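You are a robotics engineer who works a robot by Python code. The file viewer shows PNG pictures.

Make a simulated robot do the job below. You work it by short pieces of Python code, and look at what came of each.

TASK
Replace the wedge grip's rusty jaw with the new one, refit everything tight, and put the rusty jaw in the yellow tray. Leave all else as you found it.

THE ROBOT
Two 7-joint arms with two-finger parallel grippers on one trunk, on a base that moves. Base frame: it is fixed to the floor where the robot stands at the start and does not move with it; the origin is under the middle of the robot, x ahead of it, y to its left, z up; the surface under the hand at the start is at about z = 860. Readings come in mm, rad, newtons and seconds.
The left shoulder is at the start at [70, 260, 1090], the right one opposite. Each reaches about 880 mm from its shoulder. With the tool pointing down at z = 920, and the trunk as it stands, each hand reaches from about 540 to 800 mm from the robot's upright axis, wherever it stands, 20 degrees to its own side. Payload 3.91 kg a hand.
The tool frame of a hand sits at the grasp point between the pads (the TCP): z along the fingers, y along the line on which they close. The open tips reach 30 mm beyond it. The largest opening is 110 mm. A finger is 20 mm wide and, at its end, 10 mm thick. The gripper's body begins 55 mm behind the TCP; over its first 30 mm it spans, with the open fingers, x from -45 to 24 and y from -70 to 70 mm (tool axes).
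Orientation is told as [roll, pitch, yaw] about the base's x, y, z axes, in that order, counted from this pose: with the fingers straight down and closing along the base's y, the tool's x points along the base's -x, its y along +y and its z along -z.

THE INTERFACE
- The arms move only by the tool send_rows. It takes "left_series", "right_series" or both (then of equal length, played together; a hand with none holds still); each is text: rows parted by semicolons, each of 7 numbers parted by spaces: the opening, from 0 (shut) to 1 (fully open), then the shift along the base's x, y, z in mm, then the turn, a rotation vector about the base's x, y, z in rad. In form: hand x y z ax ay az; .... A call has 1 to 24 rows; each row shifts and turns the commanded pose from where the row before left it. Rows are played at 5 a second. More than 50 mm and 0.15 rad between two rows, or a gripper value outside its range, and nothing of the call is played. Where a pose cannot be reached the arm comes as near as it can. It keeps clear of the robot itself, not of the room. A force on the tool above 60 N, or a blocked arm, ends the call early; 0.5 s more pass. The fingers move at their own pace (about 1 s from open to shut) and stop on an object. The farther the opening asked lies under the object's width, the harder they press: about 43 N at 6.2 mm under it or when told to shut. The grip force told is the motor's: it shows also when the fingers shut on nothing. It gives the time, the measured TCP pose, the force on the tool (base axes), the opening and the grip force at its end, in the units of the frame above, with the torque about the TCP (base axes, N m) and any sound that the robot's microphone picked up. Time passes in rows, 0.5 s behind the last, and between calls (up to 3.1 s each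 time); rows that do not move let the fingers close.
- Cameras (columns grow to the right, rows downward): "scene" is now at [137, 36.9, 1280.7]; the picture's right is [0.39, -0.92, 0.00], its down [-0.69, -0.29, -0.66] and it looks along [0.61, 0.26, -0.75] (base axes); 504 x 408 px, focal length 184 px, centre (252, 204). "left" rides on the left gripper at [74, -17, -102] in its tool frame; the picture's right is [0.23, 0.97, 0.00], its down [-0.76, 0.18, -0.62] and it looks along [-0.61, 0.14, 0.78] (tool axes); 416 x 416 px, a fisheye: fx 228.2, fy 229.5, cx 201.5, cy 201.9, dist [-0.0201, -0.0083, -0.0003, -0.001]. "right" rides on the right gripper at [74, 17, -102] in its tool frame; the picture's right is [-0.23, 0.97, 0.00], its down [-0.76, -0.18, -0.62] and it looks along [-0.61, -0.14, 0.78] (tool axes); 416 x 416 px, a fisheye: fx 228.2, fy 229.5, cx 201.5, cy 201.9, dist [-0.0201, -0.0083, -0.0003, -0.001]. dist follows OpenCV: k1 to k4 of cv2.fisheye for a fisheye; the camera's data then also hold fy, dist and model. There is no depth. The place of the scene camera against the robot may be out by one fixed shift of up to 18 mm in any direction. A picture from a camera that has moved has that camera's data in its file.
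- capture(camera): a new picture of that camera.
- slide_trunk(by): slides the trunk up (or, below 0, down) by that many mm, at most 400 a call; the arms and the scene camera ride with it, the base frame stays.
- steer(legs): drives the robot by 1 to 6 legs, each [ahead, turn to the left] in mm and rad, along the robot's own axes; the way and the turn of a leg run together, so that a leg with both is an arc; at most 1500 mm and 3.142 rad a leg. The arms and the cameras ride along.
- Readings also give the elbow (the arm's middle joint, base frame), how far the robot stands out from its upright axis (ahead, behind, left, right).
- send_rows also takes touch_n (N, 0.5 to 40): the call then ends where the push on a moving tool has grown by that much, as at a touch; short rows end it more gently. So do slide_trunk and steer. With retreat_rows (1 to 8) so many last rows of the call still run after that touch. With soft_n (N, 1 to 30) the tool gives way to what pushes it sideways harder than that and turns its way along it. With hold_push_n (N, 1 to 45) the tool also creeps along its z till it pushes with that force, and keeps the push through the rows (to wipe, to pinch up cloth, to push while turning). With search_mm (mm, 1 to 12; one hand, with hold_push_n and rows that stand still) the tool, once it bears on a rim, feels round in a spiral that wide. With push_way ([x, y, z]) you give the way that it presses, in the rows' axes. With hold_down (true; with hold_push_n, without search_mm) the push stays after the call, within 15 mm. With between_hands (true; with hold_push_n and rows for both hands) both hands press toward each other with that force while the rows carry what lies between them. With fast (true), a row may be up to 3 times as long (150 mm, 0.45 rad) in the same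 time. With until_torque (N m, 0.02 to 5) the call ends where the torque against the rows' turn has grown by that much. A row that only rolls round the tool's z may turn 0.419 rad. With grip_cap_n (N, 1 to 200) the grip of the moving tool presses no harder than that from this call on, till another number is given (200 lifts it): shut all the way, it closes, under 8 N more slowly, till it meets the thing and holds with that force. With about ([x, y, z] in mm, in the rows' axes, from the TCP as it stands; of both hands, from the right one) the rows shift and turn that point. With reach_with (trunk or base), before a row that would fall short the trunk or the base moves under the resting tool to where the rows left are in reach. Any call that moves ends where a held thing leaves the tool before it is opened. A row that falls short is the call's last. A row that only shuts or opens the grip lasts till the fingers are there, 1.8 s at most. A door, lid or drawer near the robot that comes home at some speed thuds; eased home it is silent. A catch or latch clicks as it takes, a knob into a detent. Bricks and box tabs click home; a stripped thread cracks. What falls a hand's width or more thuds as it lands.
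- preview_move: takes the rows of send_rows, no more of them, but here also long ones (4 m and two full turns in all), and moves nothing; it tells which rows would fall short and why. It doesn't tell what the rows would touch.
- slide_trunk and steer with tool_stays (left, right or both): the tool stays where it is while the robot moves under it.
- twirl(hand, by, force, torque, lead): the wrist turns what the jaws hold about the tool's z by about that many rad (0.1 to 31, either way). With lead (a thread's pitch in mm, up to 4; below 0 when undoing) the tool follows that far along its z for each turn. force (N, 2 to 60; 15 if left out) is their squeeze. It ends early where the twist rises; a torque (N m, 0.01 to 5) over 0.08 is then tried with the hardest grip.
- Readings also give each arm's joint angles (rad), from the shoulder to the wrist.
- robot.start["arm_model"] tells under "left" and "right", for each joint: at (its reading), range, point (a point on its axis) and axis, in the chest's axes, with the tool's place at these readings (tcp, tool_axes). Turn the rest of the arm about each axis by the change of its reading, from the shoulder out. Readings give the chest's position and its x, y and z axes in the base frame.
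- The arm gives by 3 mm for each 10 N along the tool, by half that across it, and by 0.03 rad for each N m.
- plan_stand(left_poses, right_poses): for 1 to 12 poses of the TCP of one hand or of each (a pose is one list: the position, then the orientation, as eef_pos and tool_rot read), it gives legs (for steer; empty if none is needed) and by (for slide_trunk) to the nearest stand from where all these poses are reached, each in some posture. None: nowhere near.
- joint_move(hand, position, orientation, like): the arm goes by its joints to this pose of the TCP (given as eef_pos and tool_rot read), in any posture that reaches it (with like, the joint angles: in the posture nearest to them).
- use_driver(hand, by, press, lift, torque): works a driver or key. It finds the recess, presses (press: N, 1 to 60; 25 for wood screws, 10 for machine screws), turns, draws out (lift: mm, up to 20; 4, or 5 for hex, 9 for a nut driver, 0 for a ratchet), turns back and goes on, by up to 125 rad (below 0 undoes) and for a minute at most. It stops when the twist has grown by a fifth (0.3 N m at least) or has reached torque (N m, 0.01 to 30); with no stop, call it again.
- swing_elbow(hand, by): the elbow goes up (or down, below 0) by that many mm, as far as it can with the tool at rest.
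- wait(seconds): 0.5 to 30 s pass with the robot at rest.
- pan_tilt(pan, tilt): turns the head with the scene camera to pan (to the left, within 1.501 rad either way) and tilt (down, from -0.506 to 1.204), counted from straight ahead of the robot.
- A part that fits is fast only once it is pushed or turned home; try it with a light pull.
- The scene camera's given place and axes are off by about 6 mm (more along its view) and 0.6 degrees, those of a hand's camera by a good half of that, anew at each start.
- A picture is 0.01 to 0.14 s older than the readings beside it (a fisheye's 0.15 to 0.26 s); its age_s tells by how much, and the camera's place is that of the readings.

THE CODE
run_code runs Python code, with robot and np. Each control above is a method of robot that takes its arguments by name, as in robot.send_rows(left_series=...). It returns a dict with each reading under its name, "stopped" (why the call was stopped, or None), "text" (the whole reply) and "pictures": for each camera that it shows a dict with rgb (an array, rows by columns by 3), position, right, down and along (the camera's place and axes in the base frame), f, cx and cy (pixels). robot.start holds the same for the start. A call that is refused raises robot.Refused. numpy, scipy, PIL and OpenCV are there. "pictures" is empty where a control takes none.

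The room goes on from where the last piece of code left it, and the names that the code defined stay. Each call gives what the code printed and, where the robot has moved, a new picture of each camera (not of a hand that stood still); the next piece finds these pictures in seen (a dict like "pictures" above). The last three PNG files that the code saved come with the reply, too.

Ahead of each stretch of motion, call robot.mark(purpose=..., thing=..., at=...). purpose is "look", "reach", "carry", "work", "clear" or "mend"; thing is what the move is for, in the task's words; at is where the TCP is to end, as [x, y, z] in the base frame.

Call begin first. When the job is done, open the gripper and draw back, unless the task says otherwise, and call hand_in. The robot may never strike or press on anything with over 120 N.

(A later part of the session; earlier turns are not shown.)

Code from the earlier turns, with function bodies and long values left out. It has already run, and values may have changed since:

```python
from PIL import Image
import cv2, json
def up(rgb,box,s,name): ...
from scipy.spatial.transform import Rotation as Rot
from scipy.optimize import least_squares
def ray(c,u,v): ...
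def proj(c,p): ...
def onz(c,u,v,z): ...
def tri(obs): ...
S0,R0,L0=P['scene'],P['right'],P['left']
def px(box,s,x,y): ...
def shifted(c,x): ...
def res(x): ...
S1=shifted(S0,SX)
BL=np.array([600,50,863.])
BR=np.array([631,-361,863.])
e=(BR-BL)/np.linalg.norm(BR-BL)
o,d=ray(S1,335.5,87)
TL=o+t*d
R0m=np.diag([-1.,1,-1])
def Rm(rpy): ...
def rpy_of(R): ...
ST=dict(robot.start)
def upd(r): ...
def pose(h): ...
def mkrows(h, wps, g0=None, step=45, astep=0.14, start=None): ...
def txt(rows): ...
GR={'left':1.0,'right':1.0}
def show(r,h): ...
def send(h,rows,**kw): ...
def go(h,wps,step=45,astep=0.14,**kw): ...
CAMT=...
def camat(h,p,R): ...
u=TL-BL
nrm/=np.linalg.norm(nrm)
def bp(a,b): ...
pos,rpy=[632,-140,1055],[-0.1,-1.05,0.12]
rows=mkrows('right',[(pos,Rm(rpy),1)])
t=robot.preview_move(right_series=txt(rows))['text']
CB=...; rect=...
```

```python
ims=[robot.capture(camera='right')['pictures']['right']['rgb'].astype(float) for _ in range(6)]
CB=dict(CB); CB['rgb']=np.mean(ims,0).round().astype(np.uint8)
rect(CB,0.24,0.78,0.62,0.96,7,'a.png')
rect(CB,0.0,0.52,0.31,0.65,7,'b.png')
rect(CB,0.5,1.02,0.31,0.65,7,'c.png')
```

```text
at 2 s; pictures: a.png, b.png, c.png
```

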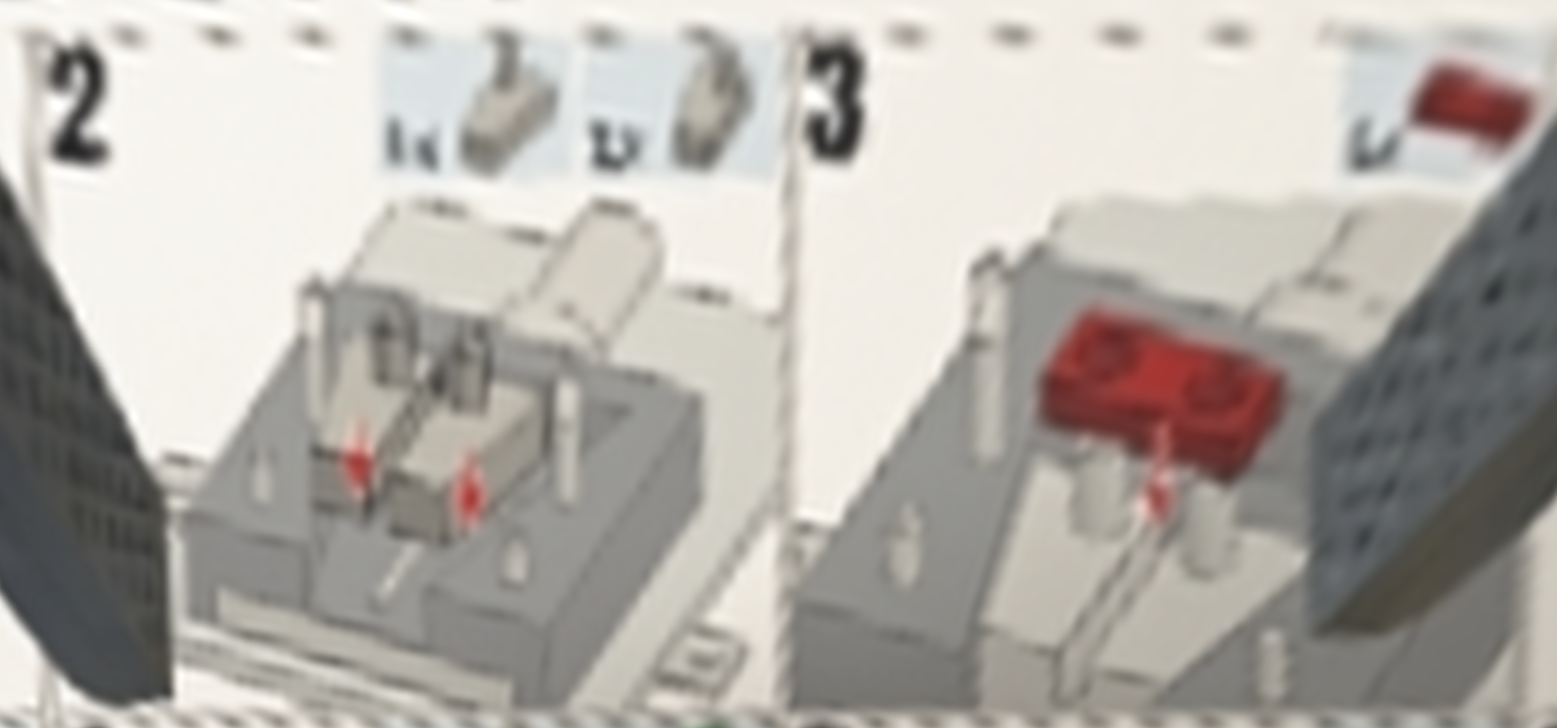

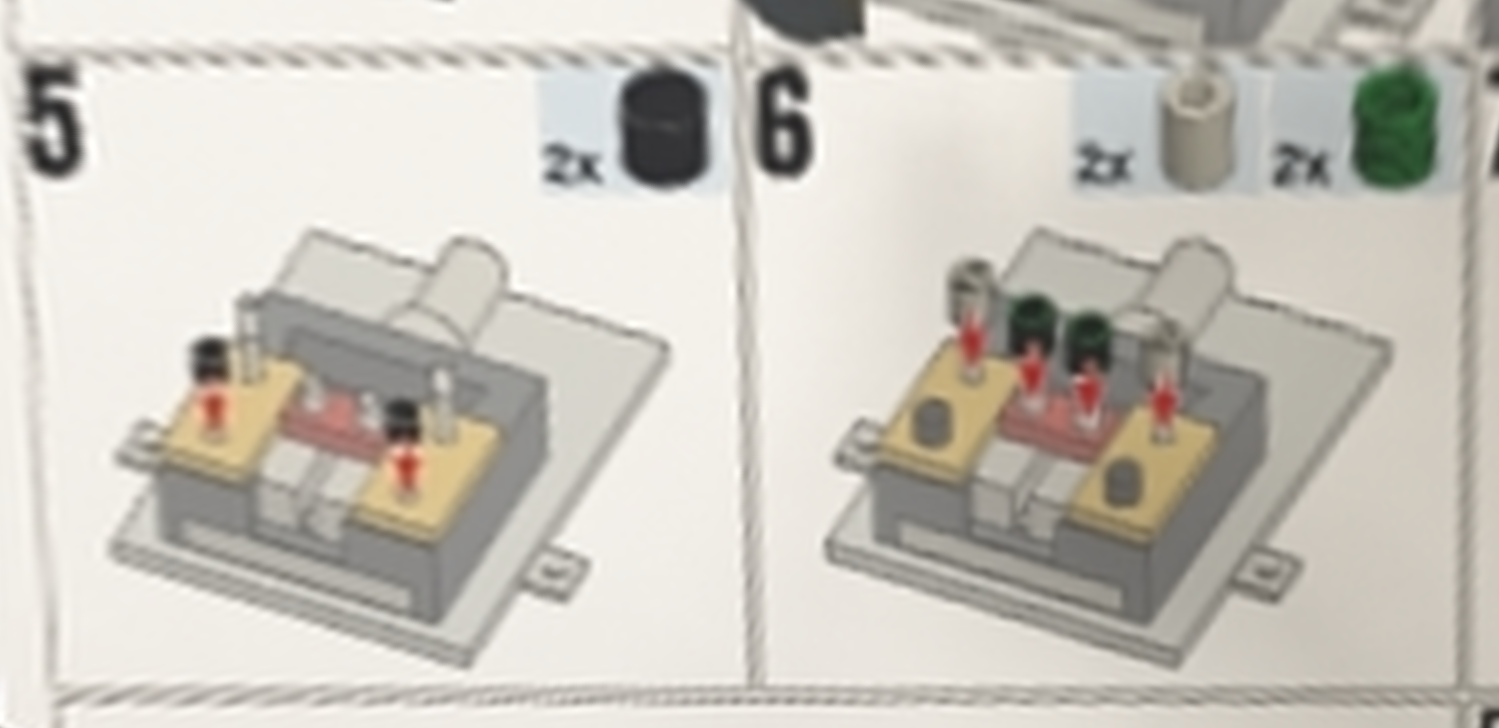

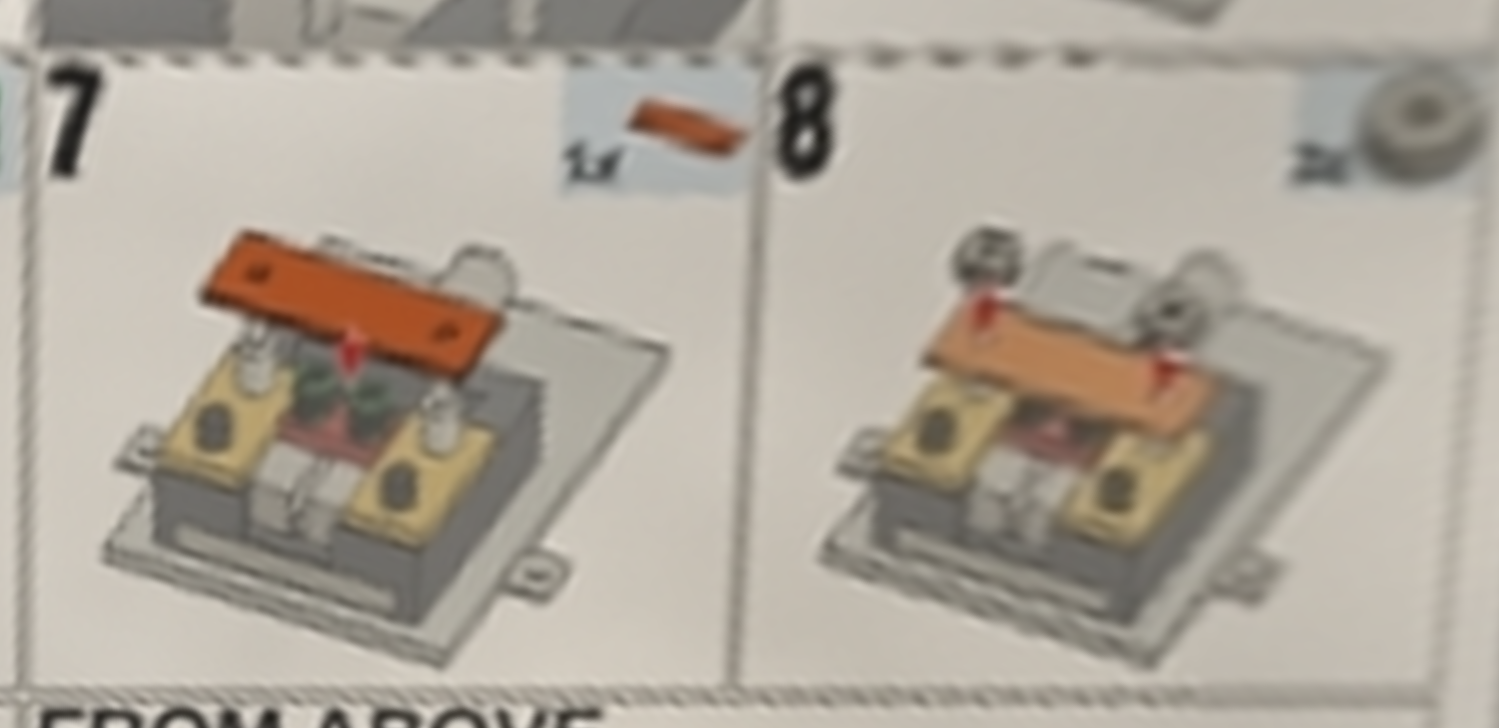

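```python
AM=robot.start['arm_model']
def fk(h,q,chest=None,links=False):
    m=AM[h]; R=np.eye(3); t=np.zeros(3); pts_=[]
    for i in range(7):
        a=np.array(m['axis'][i]); a=a/np.linalg.norm(a); p=np.array(m['point'][i]); pts_.append(R@p+t)
        Ri=Rot.from_rotvec(a*(q[i]-m['at'][i])).as_matrix()
        t=R@(p-Ri@p)+t; R=R@Ri
    ch=np.array(ST['chest position']) if chest is None else np.array(chest)
    P_=R@np.array(m['tcp'])+t+ch; Q=R@np.array(m['tool_axes']).T
    return (P_,Q,np.array(pts_)+ch) if links else (P_,Q)
print(fk('right',ST['right_joint angles'])[0],rpy_of(fk('right',ST['right_joint angles'])[1]),ST['right_joint angles'],ST['chest position'])
def ik(h,p,R,q0,chest=None,w=0.5):
    rg=np.array(AM[h]['range']); mid=rg.mean(1); half=(rg[:,1]-rg[:,0])/2
    def f(q):
        P_,Q=fk(h,q,chest); return np.concatenate([P_-p,200*Rot.from_matrix(Q@R.T).as_rotvec(),w*((q-mid)/half)**3])
    s=least_squares(f,np.clip(q0,rg[:,0]+1e-3,rg[:,1]-1e-3),bounds=(rg[:,0],rg[:,1]),max_nfev=60)
    return s.x,np.linalg.norm(s.fun[:6]),np.minimum(s.x-rg[:,0],rg[:,1]-s.x).min()
for h,yaw in(('left',-1.5),('right',-1.5)):
  for dz in (0,100,200,300):
    ch=np.array([0.5,1.4,1090+dz])
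    print(h,dz)
    for p in ([496,112,990],[490,203,990],[455,110,950],[450,330,890] if h=='left' else [450,-30,890],[500,-260,910] if h=='right' else [560,400,890]):
        q,e_,mg=ik(h,np.array(p,float),Rm([0,0,yaw]),np.array(robot.start[h+'_joint angles']),ch)
        print('  ',p,q,round(e_,1),round(mg,2),fk(h,q,ch,True)[2][3])
```

```text
[ 631.46 -139.63 1056.02] [-0.1  -1.05  0.12] [2.447, 0.122, -2.44, 2.019, -0.784, -0.515, -3.009] [0.1, 1.4, 1090.7]
left 0
   [496, 112, 990] [-1.15  2.57  1.52  2.01 -1.3   0.35  1.6 ] 67.3 0.0 [ 376.25  441.45 1224.81]
   [490, 203, 990] [-1.08  2.57  1.43  1.95 -1.47  0.41  1.45] 16.6 0.0 [ 367.75  441.67 1242.4 ]
   [455, 110, 950] [-1.15  2.57  1.44  2.16 -1.21  0.3   1.73] 61.3 0.0 [ 377.17  441.64 1222.44]
   [450, 330, 890] [-0.85  2.44  0.69  2.13 -0.99  0.26  1.34] 0.0 0.13 [ 313.52  490.68 1270.23]
   [560, 400, 890] [-0.96  2.51  0.61  1.6  -0.99  0.46  0.94] 0.0 0.06 [ 343.73  471.13 1249.54]
left 100
   [496, 112, 990] [-1.15  2.57  1.2   2.08 -1.    0.19  1.6 ] 74.2 0.0 [ 379.2   443.2  1315.38]
   [490, 203, 990] [-1.15  2.57  1.18  2.02 -1.2   0.23  1.5 ] 20.2 0.0 [ 379.31  443.38 1314.85]
   [455, 110, 950] [-1.15  2.57  1.09  2.19 -0.9   0.1   1.67] 77.3 0.0 [ 379.76  444.38 1312.26]
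   [450, 330, 890] [-1.1   2.47  0.63  2.08 -0.86  0.04  1.32] 0.0 0.06 [ 355.17  482.9  1308.24]
   [560, 400, 890] [-1.15  2.53  0.55  1.57 -0.8   0.34  0.99] 0.0 0.0 [ 372.55  465.46 1295.8 ]
left 200
   [496, 112, 990] [-1.15  2.57  0.87  2.11 -0.68  0.03  1.52] 103.4 0.0 [ 380.17  447.47 1406.4 ]
   [490, 203, 990] [-1.15  2.57  0.81  2.06 -0.79  0.06  1.45] 49.0 0.0 [ 380.12  448.56 1404.77]
   [455, 110, 950] [-1.15  2.57  0.76  2.2  -0.57 -0.05  1.53] 115.9 0.0 [ 380.02  449.49 1403.52]
   [450, 330, 890] [-1.15  2.57  0.28  2.03 -0.4  -0.06  1.24] 39.3 0.0 [ 376.66  460.19 1393.98]
   [560, 400, 890] [-1.15  2.57  0.22  1.7  -0.33  0.17  1.1 ] 56.0 0.0 [ 375.96  461.69 1393.16]
left 300
   [496, 112, 990] [-1.15  2.57  0.62  2.12 -0.42 -0.06  1.41] 155.4 0.0 [ 379.47  452.34 1500.2 ]
   [490, 203, 990] [-1.15  2.57  0.51  2.07 -0.44 -0.05  1.34] 103.9 0.0 [ 378.79  454.72 1497.92]
   [455, 110, 950] [-1.15  2.57  0.53  2.19 -0.35 -0.12  1.4 ] 176.1 0.0 [ 378.93  454.3  1498.3 ]
   [450, 330, 890] [-1.15  2.57  0.11  2.03 -0.18 -0.09  1.16] 126.1 0.0 [ 374.53  464.49 1491.9 ]
   [560, 400, 890] [-1.15  2.57  0.09  1.78 -0.16  0.05  1.11] 140.0 0.0 [ 374.25  465.01 1491.71]
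right 0
   [496, 112, 990] [ 2.23 -0.35 -2.07  1.24 -1.04  0.82 -1.55] 0.0 0.05 [ 351.62 -102.19 1291.17]
   [490, 203, 990] [ 2.13 -0.4  -1.87  1.13 -1.13  0.64 -1.55] 38.7 0.0 [ 360.45  -83.73 1261.14]
   [455, 110, 950] [ 2.16 -0.3  -1.96  1.45 -1.05  0.63 -1.4 ] 0.0 0.1 [ 369.06 -118.64 1277.71]
   [450, -30, 890] [ 2.05  0.05 -1.99  1.89 -1.05  0.33 -1.38] 0.0 0.42 [ 413.24 -248.23 1252.59]
   [500, -260, 910] [ 2.13  0.57 -2.17  1.94 -1.15  0.34 -1.91] 0.0 0.31 [ 360.96 -441.69 1252.08]
right 100
   [496, 112, 990] [ 2.   -0.35 -2.03  1.27 -1.09  0.56 -1.55] 0.0 0.05 [ 391.38 -104.18 1320.85]
   [490, 203, 990] [ 1.81 -0.4  -1.72  1.09 -1.3   0.29 -1.67] 37.2 0.0 [ 397.84  -82.79 1266.49]
   [455, 110, 950] [ 1.92 -0.32 -1.97  1.44 -1.1   0.39 -1.42] 0.0 0.08 [ 403.74 -112.92 1297.97]
   [450, -30, 890] [ 1.8   0.02 -2.04  1.83 -1.07  0.11 -1.43] 0.0 0.4 [ 442.16 -240.01 1264.17]
   [500, -260, 910] [ 1.87  0.58 -2.13  1.91 -1.13  0.11 -1.94] 0.0 0.34 [ 390.36 -445.67 1272.62]
right 200
   [496, 112, 990] [ 1.74 -0.36 -2.03  1.19 -1.13  0.34 -1.63] 0.0 0.04 [ 412.03  -99.8  1335.26]
   [490, 203, 990] [ 1.52 -0.4  -1.64  1.   -1.35 -0.03 -1.81] 38.6 0.0 [ 405.94  -82.51 1271.03]
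   [455, 110, 950] [ 1.65 -0.34 -2.    1.32 -1.15  0.18 -1.53] 0.0 0.06 [ 418.01 -107.17 1304.54]
   [450, -30, 890] [ 1.54  0.02 -2.05  1.67 -1.1  -0.07 -1.57] 0.0 0.37 [ 448.51 -237.12 1265.39]
   [500, -260, 910] [ 1.6   0.58 -2.07  1.77 -1.1  -0.07 -2.04] 0.0 0.37 [ 402.44 -442.74 1285.4 ]
right 300
   [496, 112, 990] [ 1.46 -0.39 -2.02  0.97 -1.18  0.14 -1.81] 0.0 0.01 [ 406.83  -90.33 1340.4 ]
   [490, 203, 990] [ 1.22 -0.4  -1.5   0.83 -1.32 -0.37 -2.07] 42.8 0.0 [ 386.94  -82.49 1277.15]
   [455, 110, 950] [ 1.35 -0.35 -1.97  1.07 -1.19 -0.03 -1.75] 0.0 0.05 [ 404.85 -101.38 1304.09]
   [450, -30, 890] [ 1.26  0.02 -1.99  1.41 -1.11 -0.24 -1.81] 0.0 0.36 [ 427.64 -236.54 1263.85]
   [500, -260, 910] [ 1.33  0.55 -1.97  1.55 -1.04 -0.19 -2.22] 0.0 0.43 [ 396.01 -430.75 1297.82]
at 2 s; pictures: none, as the robot has not moved
```

```python
def Rz(a): return Rot.from_rotvec([0,0,a]).as_matrix()
for th in (0.25,0.33,0.4):
  for dz in (0,):
    ch=np.array([0,0,1090+dz]); print(th,dz)
    for p,yaw in (([496,112,990],-1.5),([490,203,990],-1.5),([490,203,1090],-1.5),([455,110,950],-1.5),([527,334,920],-1.8),([527,334,1000],-1.8),([400,-100,890],-1.5),([400,20,890],-1.5),([550,-100,890],-1.5),([510,-250,910],-1.5)):
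        q,e_,mg=ik('right',Rz(-th)@np.array(p,float),Rm([0,0,yaw-th]),np.array(robot.start['right_joint angles']),ch)
        print('  ',p,q,round(e_,1),round(mg,2),Rz(th)@fk('right',q,ch,True)[2][3])
print(onz(S1,129,157,860),onz(S1,53,139,860),onz(S1,165,135,860),onz(S1,40,232,860))
for uv in [(136.2,99.5),(145.5,103),(137.5,133),(120,126.5)]: print(onz(L0,*uv,882))
```

```text
0.25 0
   [496, 112, 990] [ 2.23 -0.03 -2.05  1.58 -1.07  0.66 -1.35] 0.0 0.38 [ 419.92 -123.09 1310.84]
   [490, 203, 990] [ 2.21 -0.29 -2.11  1.23 -1.06  0.81 -1.4 ] 0.0 0.11 [ 383.92  -32.2  1289.03]
   [490, 203, 1090] [ 2.43 -0.35 -2.28  1.11 -0.93  1.15 -1.41] 0.0 0.05 [ 328.49  -26.52 1339.28]
   [455, 110, 950] [ 2.17 -0.01 -1.98  1.75 -1.05  0.52 -1.19] 0.0 0.39 [ 433.62 -124.52 1292.52]
   [527, 334, 920] [ 1.94 -0.4  -2.04  0.9  -1.01  0.58 -1.19] 59.3 0.0 [ 399.56   12.24 1197.16]
   [527, 334, 1000] [ 2.15 -0.4  -2.2   0.95 -0.76  0.85 -0.99] 62.1 0.0 [ 374.72    3.37 1258.74]
   [400, -100, 890] [ 2.13  0.47 -2.05  2.46 -1.06  0.16 -1.05] 0.0 0.05 [ 463.41 -302.11 1262.74]
   [400, 20, 890] [ 2.07  0.16 -1.96  2.2  -1.04  0.24 -0.96] 0.0 0.32 [ 466.49 -183.48 1262.18]
   [550, -100, 890] [ 2.07  0.5  -2.14  1.9  -1.13  0.31 -1.62] 0.0 0.33 [ 472.74 -312.02 1238.78]
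   [510, -250, 910] [ 2.25  0.9  -2.23  2.15 -1.26  0.28 -1.81] 0.0 0.2 [ 404.7  -456.78 1233.54]
0.33 0
   [496, 112, 990] [ 2.24  0.08 -2.06  1.68 -1.07  0.62 -1.29] 0.0 0.39 [ 440.3  -126.09 1314.94]
   [490, 203, 990] [ 2.21 -0.18 -2.09  1.35 -1.07  0.75 -1.33] 0.0 0.23 [ 408.34  -37.14 1296.98]
   [490, 203, 1090] [ 2.42 -0.24 -2.22  1.21 -1.03  1.06 -1.41] 0.0 0.16 [ 352.68  -33.22 1348.83]
   [455, 110, 950] [ 2.18  0.08 -1.99  1.85 -1.05  0.49 -1.12] 0.0 0.41 [ 453.46 -123.29 1295.51]
   [527, 334, 920] [ 1.98 -0.4  -2.22  0.89 -0.92  0.75 -1.09] 39.6 0.0 [ 396.27   40.87 1207.16]
   [527, 334, 1000] [ 2.17 -0.4  -2.37  0.94 -0.65  0.98 -0.88] 42.2 0.0 [ 373.22   29.92 1263.83]
   [400, -100, 890] [ 2.42  0.31 -2.57  2.51 -0.59  0.08 -1.07] 2.4 0.0 [ 429.49 -234.93 1347.19]
   [400, 20, 890] [ 2.08  0.24 -1.98  2.28 -1.05  0.21 -0.89] 0.0 0.24 [ 484.82 -175.3  1263.13]
   [550, -100, 890] [ 2.09  0.62 -2.16  1.99 -1.16  0.27 -1.57] 0.0 0.31 [ 488.24 -317.18 1235.81]
   [510, -250, 910] [ 2.32  1.03 -2.27  2.23 -1.33  0.26 -1.78] 0.0 0.14 [ 413.8  -463.58 1221.17]
0.4 0
   [496, 112, 990] [ 2.25  0.17 -2.06  1.76 -1.08  0.59 -1.24] 0.0 0.38 [ 457.68 -127.6  1317.31]
   [490, 203, 990] [ 2.21 -0.08 -2.09  1.45 -1.08  0.7  -1.27] 0.0 0.32 [ 428.26  -39.79 1302.96]
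   [490, 203, 1090] [ 2.42 -0.14 -2.19  1.31 -1.07  1.   -1.38] 0.0 0.26 [ 373.4   -39.29 1356.44]
   [455, 110, 950] [ 2.18  0.17 -2.    1.92 -1.06  0.46 -1.07] 0.0 0.41 [ 470.48 -121.24 1297.13]
   [527, 334, 920] [ 2.01 -0.4  -2.38  0.89 -0.83  0.88 -1.  ] 22.0 0.0 [ 392.94   65.43 1213.34]
   [527, 334, 1000] [ 2.19 -0.4  -2.52  0.93 -0.54  1.09 -0.78] 24.4 0.0 [ 371.82   53.16 1266.2 ]
   [400, -100, 890] [ 2.41  0.41 -2.57  2.51 -0.66  0.14 -1.07] 16.3 0.0 [ 453.54 -239.06 1336.16]
   [400, 20, 890] [ 2.1   0.31 -1.99  2.35 -1.05  0.19 -0.83] 0.0 0.16 [ 500.05 -166.89 1263.92]
   [550, -100, 890] [ 2.12  0.72 -2.17  2.07 -1.19  0.25 -1.54] 0.0 0.28 [ 500.77 -321.1  1231.7 ]
   [510, -250, 910] [ 2.4   1.15 -2.3   2.28 -1.4   0.26 -1.77] 0.0 0.07 [ 420.85 -468.89 1205.52]
[534.62 759.06 860.  ] [ 509.61 1205.24  860.  ] [735.62 748.1  860.  ] [171.18 694.47 860.  ]
[482.16 336.07 882.  ]
[485.89 352.35 882.  ]
[541.12 345.23 882.  ]
[533.89 312.62 882.  ]
at 2 s; pictures: none, as the robot has not moved
```

```python
rng=np.random.default_rng(0)
def allik(h,p,R,ch=None,n=25):
    rg=np.array(AM[h]['range']); out=[]
    for _ in range(n):
        q,e_,mg=ik(h,np.array(p,float),R,rg[:,0]+rng.random(7)*(rg[:,1]-rg[:,0]),ch)
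        if e_<1 and not any(np.abs(q-o[0]).max()<0.3 for o in out): out.append((q,mg))
    return out
for yaw in (-1.5,1.64):
    print(yaw)
    for q,mg in allik('left',[490,158,980],Rm([0,0,yaw])): print(q,round(mg,2),fk('left',q,None,True)[2][3])
q0=np.array([2.2,0,2.0,1.6,1.05,-0.6,1.3])
for yaw in (-1.5,1.64):
  for p in ([496,112,990],[455,110,950],[490,203,990],[527,334,920],[400,330,890],[400,480,890],[620,450,890],[500,-200,920]):
    q,e_,mg=ik('left',np.array(p,float),Rm([0,0,yaw]),q0); print(yaw,p,q,round(e_,1),round(mg,2))
for p in ([496,112,990],[495,145,930],[495,145,1000]):
    q,e_,mg=ik('right',np.array(p,float),Rm([0,0,-1.5]),np.array(robot.start['right_joint angles'])); print(p,q,round(e_,1),round(mg,2))
print(robot.plan_stand(right_poses=[[496,112,990,0,0,-1.5],[490,203,990,0,0,-1.5],[527,334,920,0,0,-1.8],[510,-250,920,0,0,-1.5]])['text'])
```

```text
-1.5
[ 2.26  0.33 -2.09  1.9  -1.11  0.52  1.59] 0.36 [ 363.11  360.15 1310.94]
1.64
[ 2.26  0.33 -2.09  1.9  -1.11  0.52 -1.55] 0.36 [ 362.66  359.55 1311.81]
-1.5 [496, 112, 990] [ 2.34 -0.4   2.57  1.53  1.34  0.75  2.48] 71.7 0.0
-1.5 [455, 110, 950] [ 2.36 -0.4   2.57  1.88  1.2   0.55  2.11] 92.1 0.0
-1.5 [490, 203, 990] [ 2.48 -0.4   2.57  1.89  0.96  0.63  1.99] 29.1 0.0
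-1.5 [527, 334, 920] [ 2.21 -0.3   2.34  1.82  0.9   0.47  1.77] 0.0 0.1
-1.5 [400, 330, 890] [ 2.3  -0.33  2.39  2.32  0.74  0.19  1.43] 0.0 0.08
-1.5 [400, 480, 890] [ 2.13 -0.04  2.03  2.1   0.93  0.28  1.2 ] 0.0 0.36
-1.5 [620, 450, 890] [1.97 0.05 2.25 1.17 1.05 0.63 1.96] 0.0 0.31
-1.5 [500, -200, 920] [ 1.58 -0.4   2.57  0.03  1.47  0.48  3.  ] 192.2 0.0
1.64 [496, 112, 990] [ 2.33 -0.4   2.57  1.52  1.34  0.75 -0.67] 71.8 0.0
1.64 [455, 110, 950] [ 2.36 -0.4   2.57  1.88  1.2   0.55 -1.03] 92.2 0.0
1.64 [490, 203, 990] [ 2.48 -0.4   2.57  1.89  0.96  0.63 -1.15] 29.2 0.0
1.64 [527, 334, 920] [ 2.21 -0.31  2.33  1.82  0.91  0.46 -1.37] 0.0 0.1
1.64 [400, 330, 890] [ 2.3  -0.33  2.39  2.32  0.74  0.19 -1.71] 0.0 0.08
1.64 [400, 480, 890] [ 2.12 -0.04  2.02  2.1   0.94  0.28 -1.95] 0.0 0.36
1.64 [620, 450, 890] [ 1.95  0.04  2.21  1.16  1.11  0.6  -1.14] 0.0 0.35
1.64 [500, -200, 920] [ 1.6  -0.4   2.57  0.03  1.47  0.49  0.38] 162.9 0.0
[496, 112, 990] [ 2.23 -0.35 -2.07  1.24 -1.04  0.81 -1.55] 0.0 0.05
[495, 145, 930] [ 1.94 -0.4  -1.8   1.06 -1.38  0.48 -1.74] 6.0 0.0
[495, 145, 1000] [ 2.19 -0.4  -1.96  1.11 -1.18  0.78 -1.64] 9.1 0.0
legs: [[0.0, 1.25], [237.2, 0.0], [0.0, -1.25]]
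by: 0.0
at 2 s; pictures: scene
```

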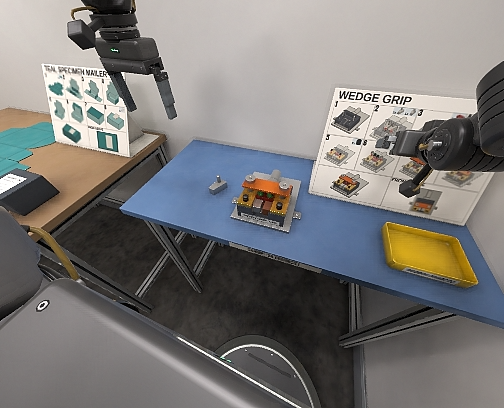

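```python
KP=[([496,112,990],-1.5),([490,203,1050],-1.5),([455,110,950],-1.5),([527,334,920],-1.5),([527,334,1000],-1.5),([420,20,890],-1.5),([450,-60,890],-1.5),([550,-100,890],-1.5),([525,-235,910],-1.5),([525,-235,990],-1.5),([400,300,890],-1.5)]
for th in (0.5,0.55,0.6):
  for dz in (0,80,160):
    ch=np.array([0,0,1090+dz]); o=[]
    for p,yaw in KP:
        q,e_,mg=ik('right',Rz(-th)@np.array(p,float),Rm([0,0,yaw-th]),np.array(robot.start['right_joint angles']),ch)
        o.append('%d/%.2f'%(e_,mg))
    print(th,dz,o)
for th in (0,-0.15,-0.22):
  for dz in (0,80):
    ch=np.array([0,0,1090+dz]); o=[]
    for p,yaw in KP:
        q,e_,mg=ik('left',Rz(-th)@np.array(p,float),Rm([0,0,yaw-th]),np.array([2.26,0.33,-2.09,1.9,-1.11,0.52,1.59]),ch)
        o.append('%d/%.2f'%(e_,mg))
    print('L',th,dz,o)
```

```text
0.5 0 ['0/0.37', '0/0.37', '0/0.39', '0/0.02', '0/0.00', '0/0.12', '0/0.03', '0/0.23', '0/0.00', '0/0.00', '0/0.17']
0.5 80 ['0/0.38', '0/0.39', '0/0.39', '0/0.02', '0/0.02', '0/0.16', '0/0.08', '0/0.27', '0/0.06', '0/0.00', '0/0.16']
0.5 160 ['0/0.38', '0/0.39', '0/0.39', '0/0.00', '0/0.02', '0/0.28', '0/0.21', '0/0.31', '0/0.19', '0/0.06', '0/0.15']
0.55 0 ['0/0.35', '0/0.37', '0/0.38', '0/0.11', '0/0.07', '0/0.06', '0/0.00', '0/0.20', '8/0.00', '26/0.00', '0/0.23']
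0.55 80 ['0/0.37', '0/0.38', '0/0.39', '0/0.13', '0/0.11', '0/0.11', '0/0.04', '0/0.24', '0/0.00', '8/0.00', '0/0.22']
0.55 160 ['0/0.37', '0/0.39', '0/0.38', '0/0.10', '0/0.13', '0/0.23', '0/0.16', '0/0.30', '0/0.15', '0/0.00', '0/0.21']
0.6 0 ['0/0.34', '0/0.36', '0/0.37', '0/0.21', '0/0.16', '0/0.01', '9/0.00', '0/0.16', '33/0.00', '50/0.00', '0/0.30']
0.6 80 ['0/0.36', '0/0.37', '0/0.36', '0/0.23', '0/0.21', '0/0.06', '0/0.00', '0/0.21', '4/0.00', '33/0.00', '0/0.29']
0.6 160 ['0/0.37', '0/0.38', '0/0.38', '0/0.21', '0/0.23', '0/0.19', '0/0.12', '0/0.28', '0/0.13', '4/0.00', '0/0.28']
L 0 0 ['0/0.37', '0/0.30', '0/0.39', '0/0.26', '0/0.23', '0/0.41', '0/0.22', '0/0.01', '63/0.00', '64/0.00', '0/0.17']
L 0 80 ['0/0.38', '0/0.33', '0/0.39', '0/0.29', '0/0.26', '0/0.39', '0/0.21', '0/0.00', '63/0.00', '63/0.00', '0/0.22']
L -0.15 0 ['0/0.34', '0/0.24', '0/0.34', '0/0.18', '0/0.14', '0/0.38', '0/0.39', '0/0.25', '26/0.00', '29/0.00', '0/0.03']
L -0.15 80 ['0/0.36', '0/0.28', '0/0.34', '0/0.23', '0/0.18', '0/0.40', '0/0.38', '0/0.25', '26/0.00', '26/0.00', '0/0.08']
L -0.22 0 ['0/0.31', '0/0.20', '0/0.27', '0/0.13', '0/0.09', '0/0.31', '0/0.40', '0/0.35', '10/0.00', '13/0.00', '4/0.00']
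L -0.22 80 ['0/0.34', '0/0.24', '0/0.26', '0/0.18', '0/0.13', '0/0.35', '0/0.39', '0/0.35', '9/0.00', '10/0.00', '0/0.02']
at 2 s; pictures: none, as the robot has not moved
```

```python
robot.mark(purpose='reach',thing='wedge grip (stand that reaches grip, new jaw and tray)',at=[615,198,1196])
r=upd(robot.slide_trunk(by=140)); show(r,'right')
r=upd(robot.steer(legs=[[0,0.53]])); show(r,'right'); print(r['text'])
r=upd(robot.pan_tilt(pan=-0.25,tilt=0.95))
```

```text
right t 4.6 stop None pos [632.9, -140.2, 1194.8] rot [-0.1, -1.051, 0.119] F [0.3, -0.1, 0.6] T [0.0, 0.02, -0.02] gap 110.2 gf 0.0 {}
right t 7.1 stop None pos [617.4, 193.1, 1195.6] rot [-0.098, -1.053, 0.638] F [0.3, -0.3, -0.2] T [0.02, 0.0, 0.02] gap 110.2 gf 0.2 {}
t: 7.1
left_eef_pos: [180.9, 606.2, 1280.3]
left_tool_rot: [0.0, 0.001, 0.522]
left_wrist_force: [0.9, -0.8, -0.4]
left_wrist_torque: [0.0, 0.01, -0.03]
left_finger_gap: 110.1
left_grip_force: 0.0
left_joint angles: [-0.333, 2.559, 0.426, 1.635, -1.354, 0.897, 2.136]
left_elbow: [-50.8, 501.1, 1526.6]
right_eef_pos: [617.4, 193.1, 1195.6]
right_tool_rot: [-0.098, -1.053, 0.638]
right_wrist_force: [0.3, -0.3, -0.2]
right_wrist_torque: [0.02, 0.0, 0.02]
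right_finger_gap: 110.2
right_grip_force: 0.2
right_joint angles: [2.447, 0.122, -2.44, 2.018, -0.784, -0.511, -3.011]
right_elbow: [430.4, -84.0, 1503.9]
trunk travel left (down, up): [-740.0, 200.0]
robot x, y, heading: [2.6, -1.0, 0.519]
stands out: [665.0, 284.0, 538.0, 361.0]
chest position: [1.2, -0.3, 1230.8]
chest axes: [[0.8676, 0.4973, -0.0003], [-0.4973, 0.8676, 0.0003], [0.0004, -0.0001, 1.0]]
head pan, tilt: [0.401, 0.845]
at 9 s; pictures: scene, right, left
```

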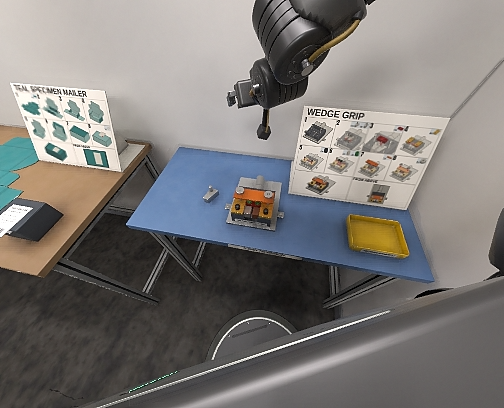

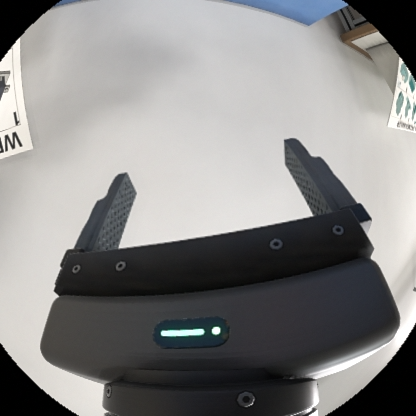

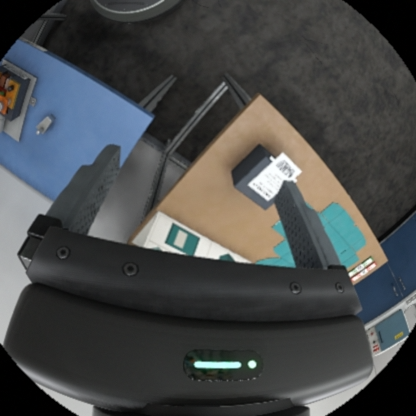

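```python
H='right'
V={}
def cap(name=None,n=3):
    cs=[robot.capture(camera='right')['pictures']['right'] for _ in range(n)]
    c=dict(cs[-1]); c['rgb']=np.mean([x['rgb'].astype(float) for x in cs],0).round().astype(np.uint8)
    c['tcp'],c['R']=pose(H); c['gap']=ST['right_finger_gap']
    if name: V[name]=c
    return c
def zoom(c,ctr,half,name,s=None):
    s=s or max(2,int(1000/(2*half))); x0=int(round(ctr[0]-half));y0=int(round(ctr[1]-half))
    up(c['rgb'],(x0,y0,x0+2*half,y0+2*half),s,name); print(name,'origin',(x0,y0),'scale',s); return (x0,y0),s
rows=mkrows(H,[([510,160,1060],Rm([0,0,-0.1]),0.8)])
t=robot.preview_move(right_series=txt(rows))['text']; print(t)
if 'every row' in t:
    robot.mark(purpose='reach',thing='left thumb nut',at=[490,203,990])
    r=send(H,rows); c=cap('A'); print(c['age_s'],ST['right_joint angles'])
    zoom(c,proj(c,[480,158,935]),100,'a.png')
```

```text
every row is in reach
right t 11.2 stop None pos [509.1, 160.9, 1061.3] rot [-0.008, 0.003, -0.1] F [0.7, -0.4, 0.0] T [-0.01, 0.05, 0.01] gap 87.8 gf 0.1 {}
0.226 [2.136, 0.185, -2.159, 1.749, -1.016, 0.471, -2.56]
a.png origin (90, -3) scale 5
at 11 s; pictures: scene, right, a.png
```

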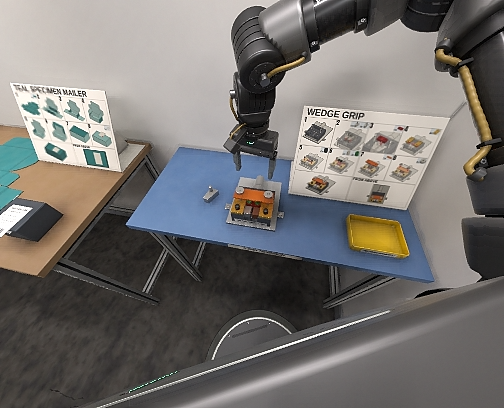

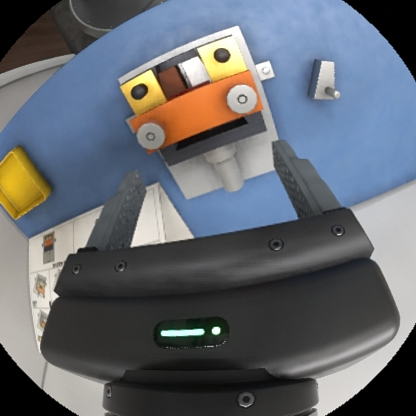

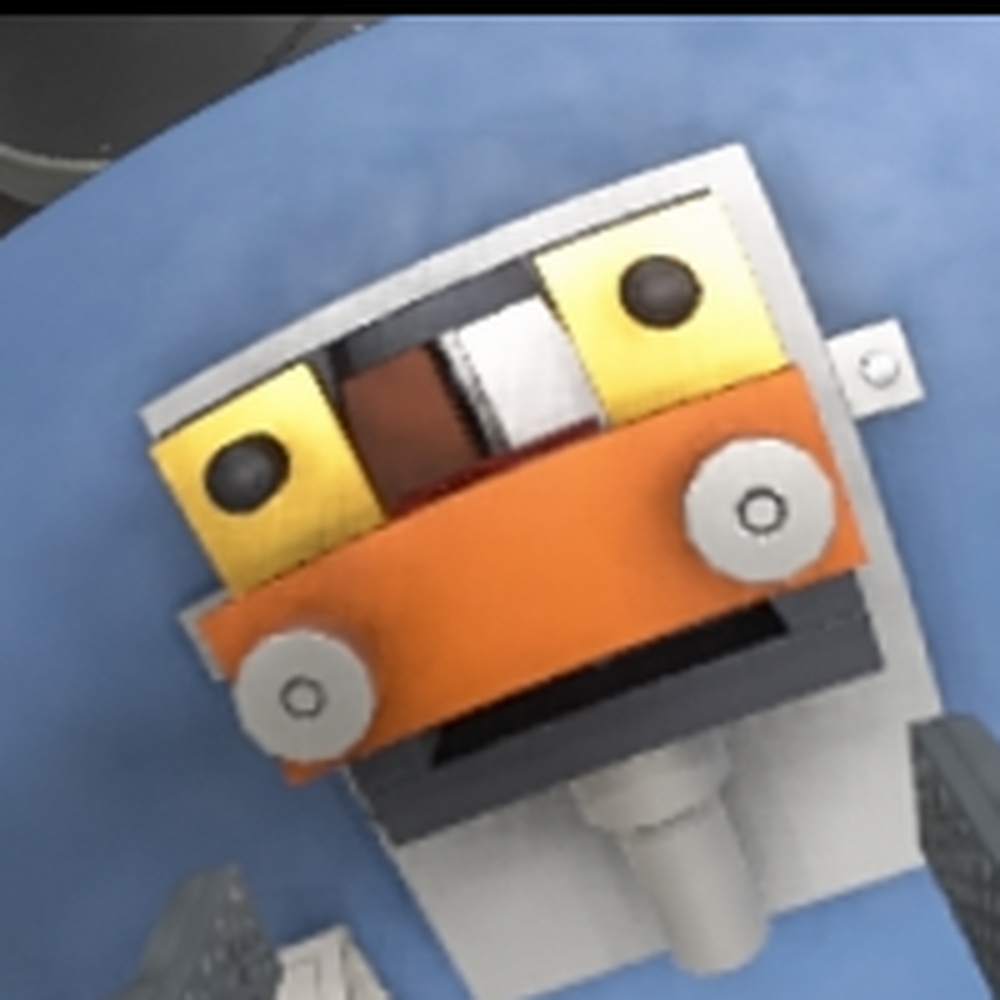

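```python
YAW=-1.50; RW=Rm([0,0,YAW])
r=go(H,[([490,203,1022],RW,0.42)]); c=cap('B'); print(ST['right_joint angles'])
zoom(c,proj(c,[480,165,935]),100,'a.png')
```

```text
right t 13.8 stop None pos [492.4, 202.8, 1020.8] rot [0.003, -0.003, -1.502] F [-0.1, 0.4, -0.1] T [-0.02, 0.03, 0.02] gap 46.0 gf 0.0 {}
[1.944, 0.119, -1.988, 1.634, -1.178, 0.342, -1.183]
a.png origin (95, 76) scale 5
at 14 s; pictures: scene, right, a.png
```

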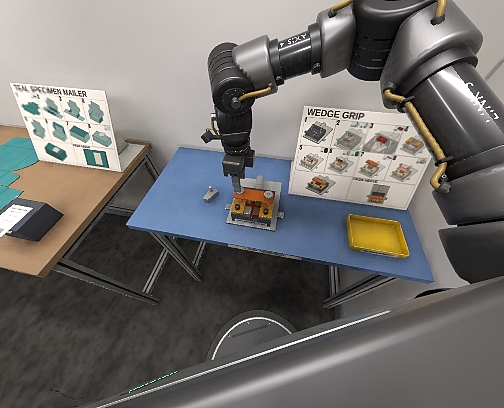

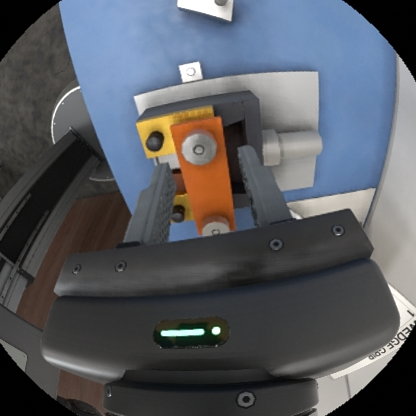

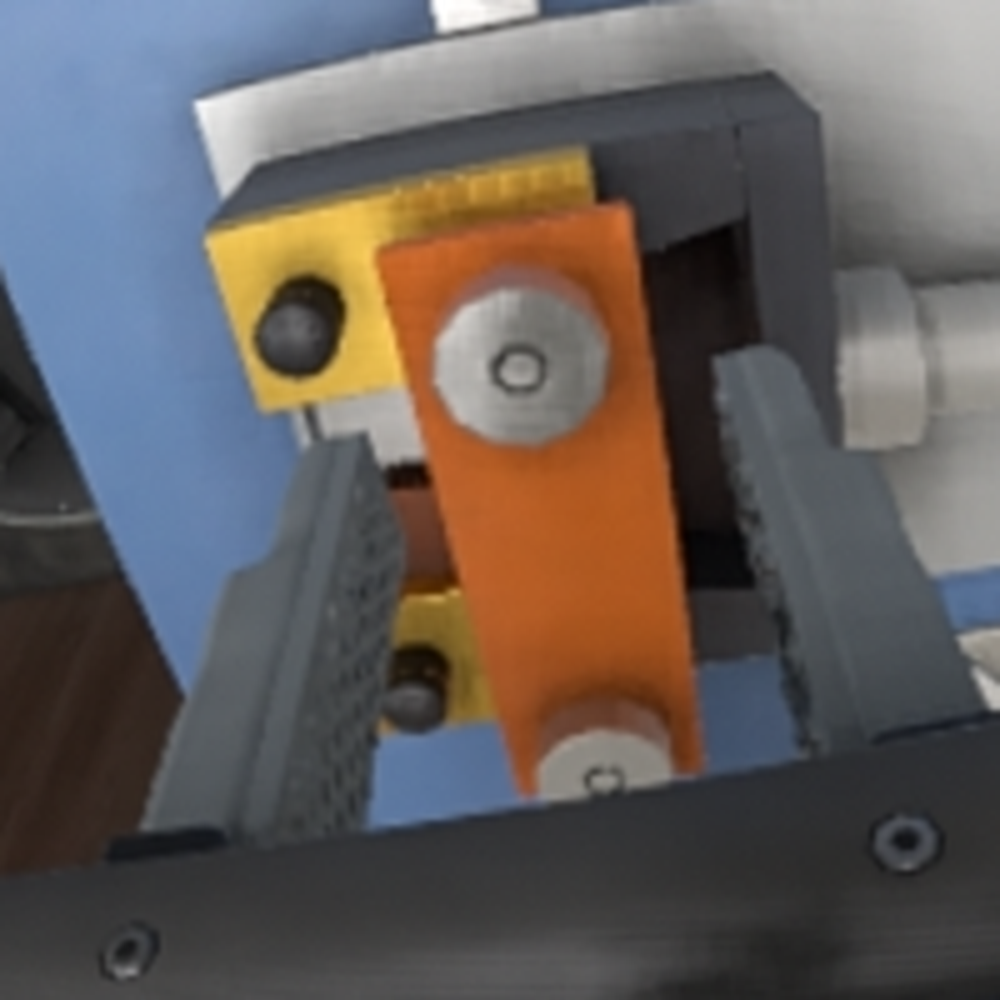

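```python
for n,c in list(V.items()):
    p,R=c['tcp'],c['R']; print(n,R.T@(c['position']-p),(R.T@c['right']).round(4).tolist(),(R.T@c['along']).round(4).tolist())
print((CAMT['right'][1]).round(4).tolist(),CAMT['right'][3].round(4).tolist())
def fkw(q):
    P_,Q=fk(H,q,[0,0,0]); A=np.array(ST['chest axes']).T; return A@P_+np.array(ST['chest position']),rpy_of(A@Q)
print(fkw(ST['right_joint angles']),ST['right_eef_pos'],ST['chest position'])
zoom(V['B'],(200,100),100,'a.png')
zoom(V['A'],(290,90),70,'b.png')
```

```text
A [  73.37   17.18 -101.82] [-0.2279, 0.9737, -0.0011] [-0.6069, -0.1411, 0.7822]
B [  74.86   18.01 -101.47] [-0.2274, 0.9738, 0.0016] [-0.6034, -0.1422, 0.7847]
[-0.2281, 0.9737, 0.0006] [-0.6064, -0.1425, 0.7823]
(array([ 492.32,  203.44, 1021.72]), array([ 0. ,  0. , -1.5])) [492.4, 202.8, 1020.8] [0.2, 0.6, 1231.1]
a.png origin (100, 0) scale 5
b.png origin (220, 20) scale 7
at 14 s; pictures: a.png, b.png
```

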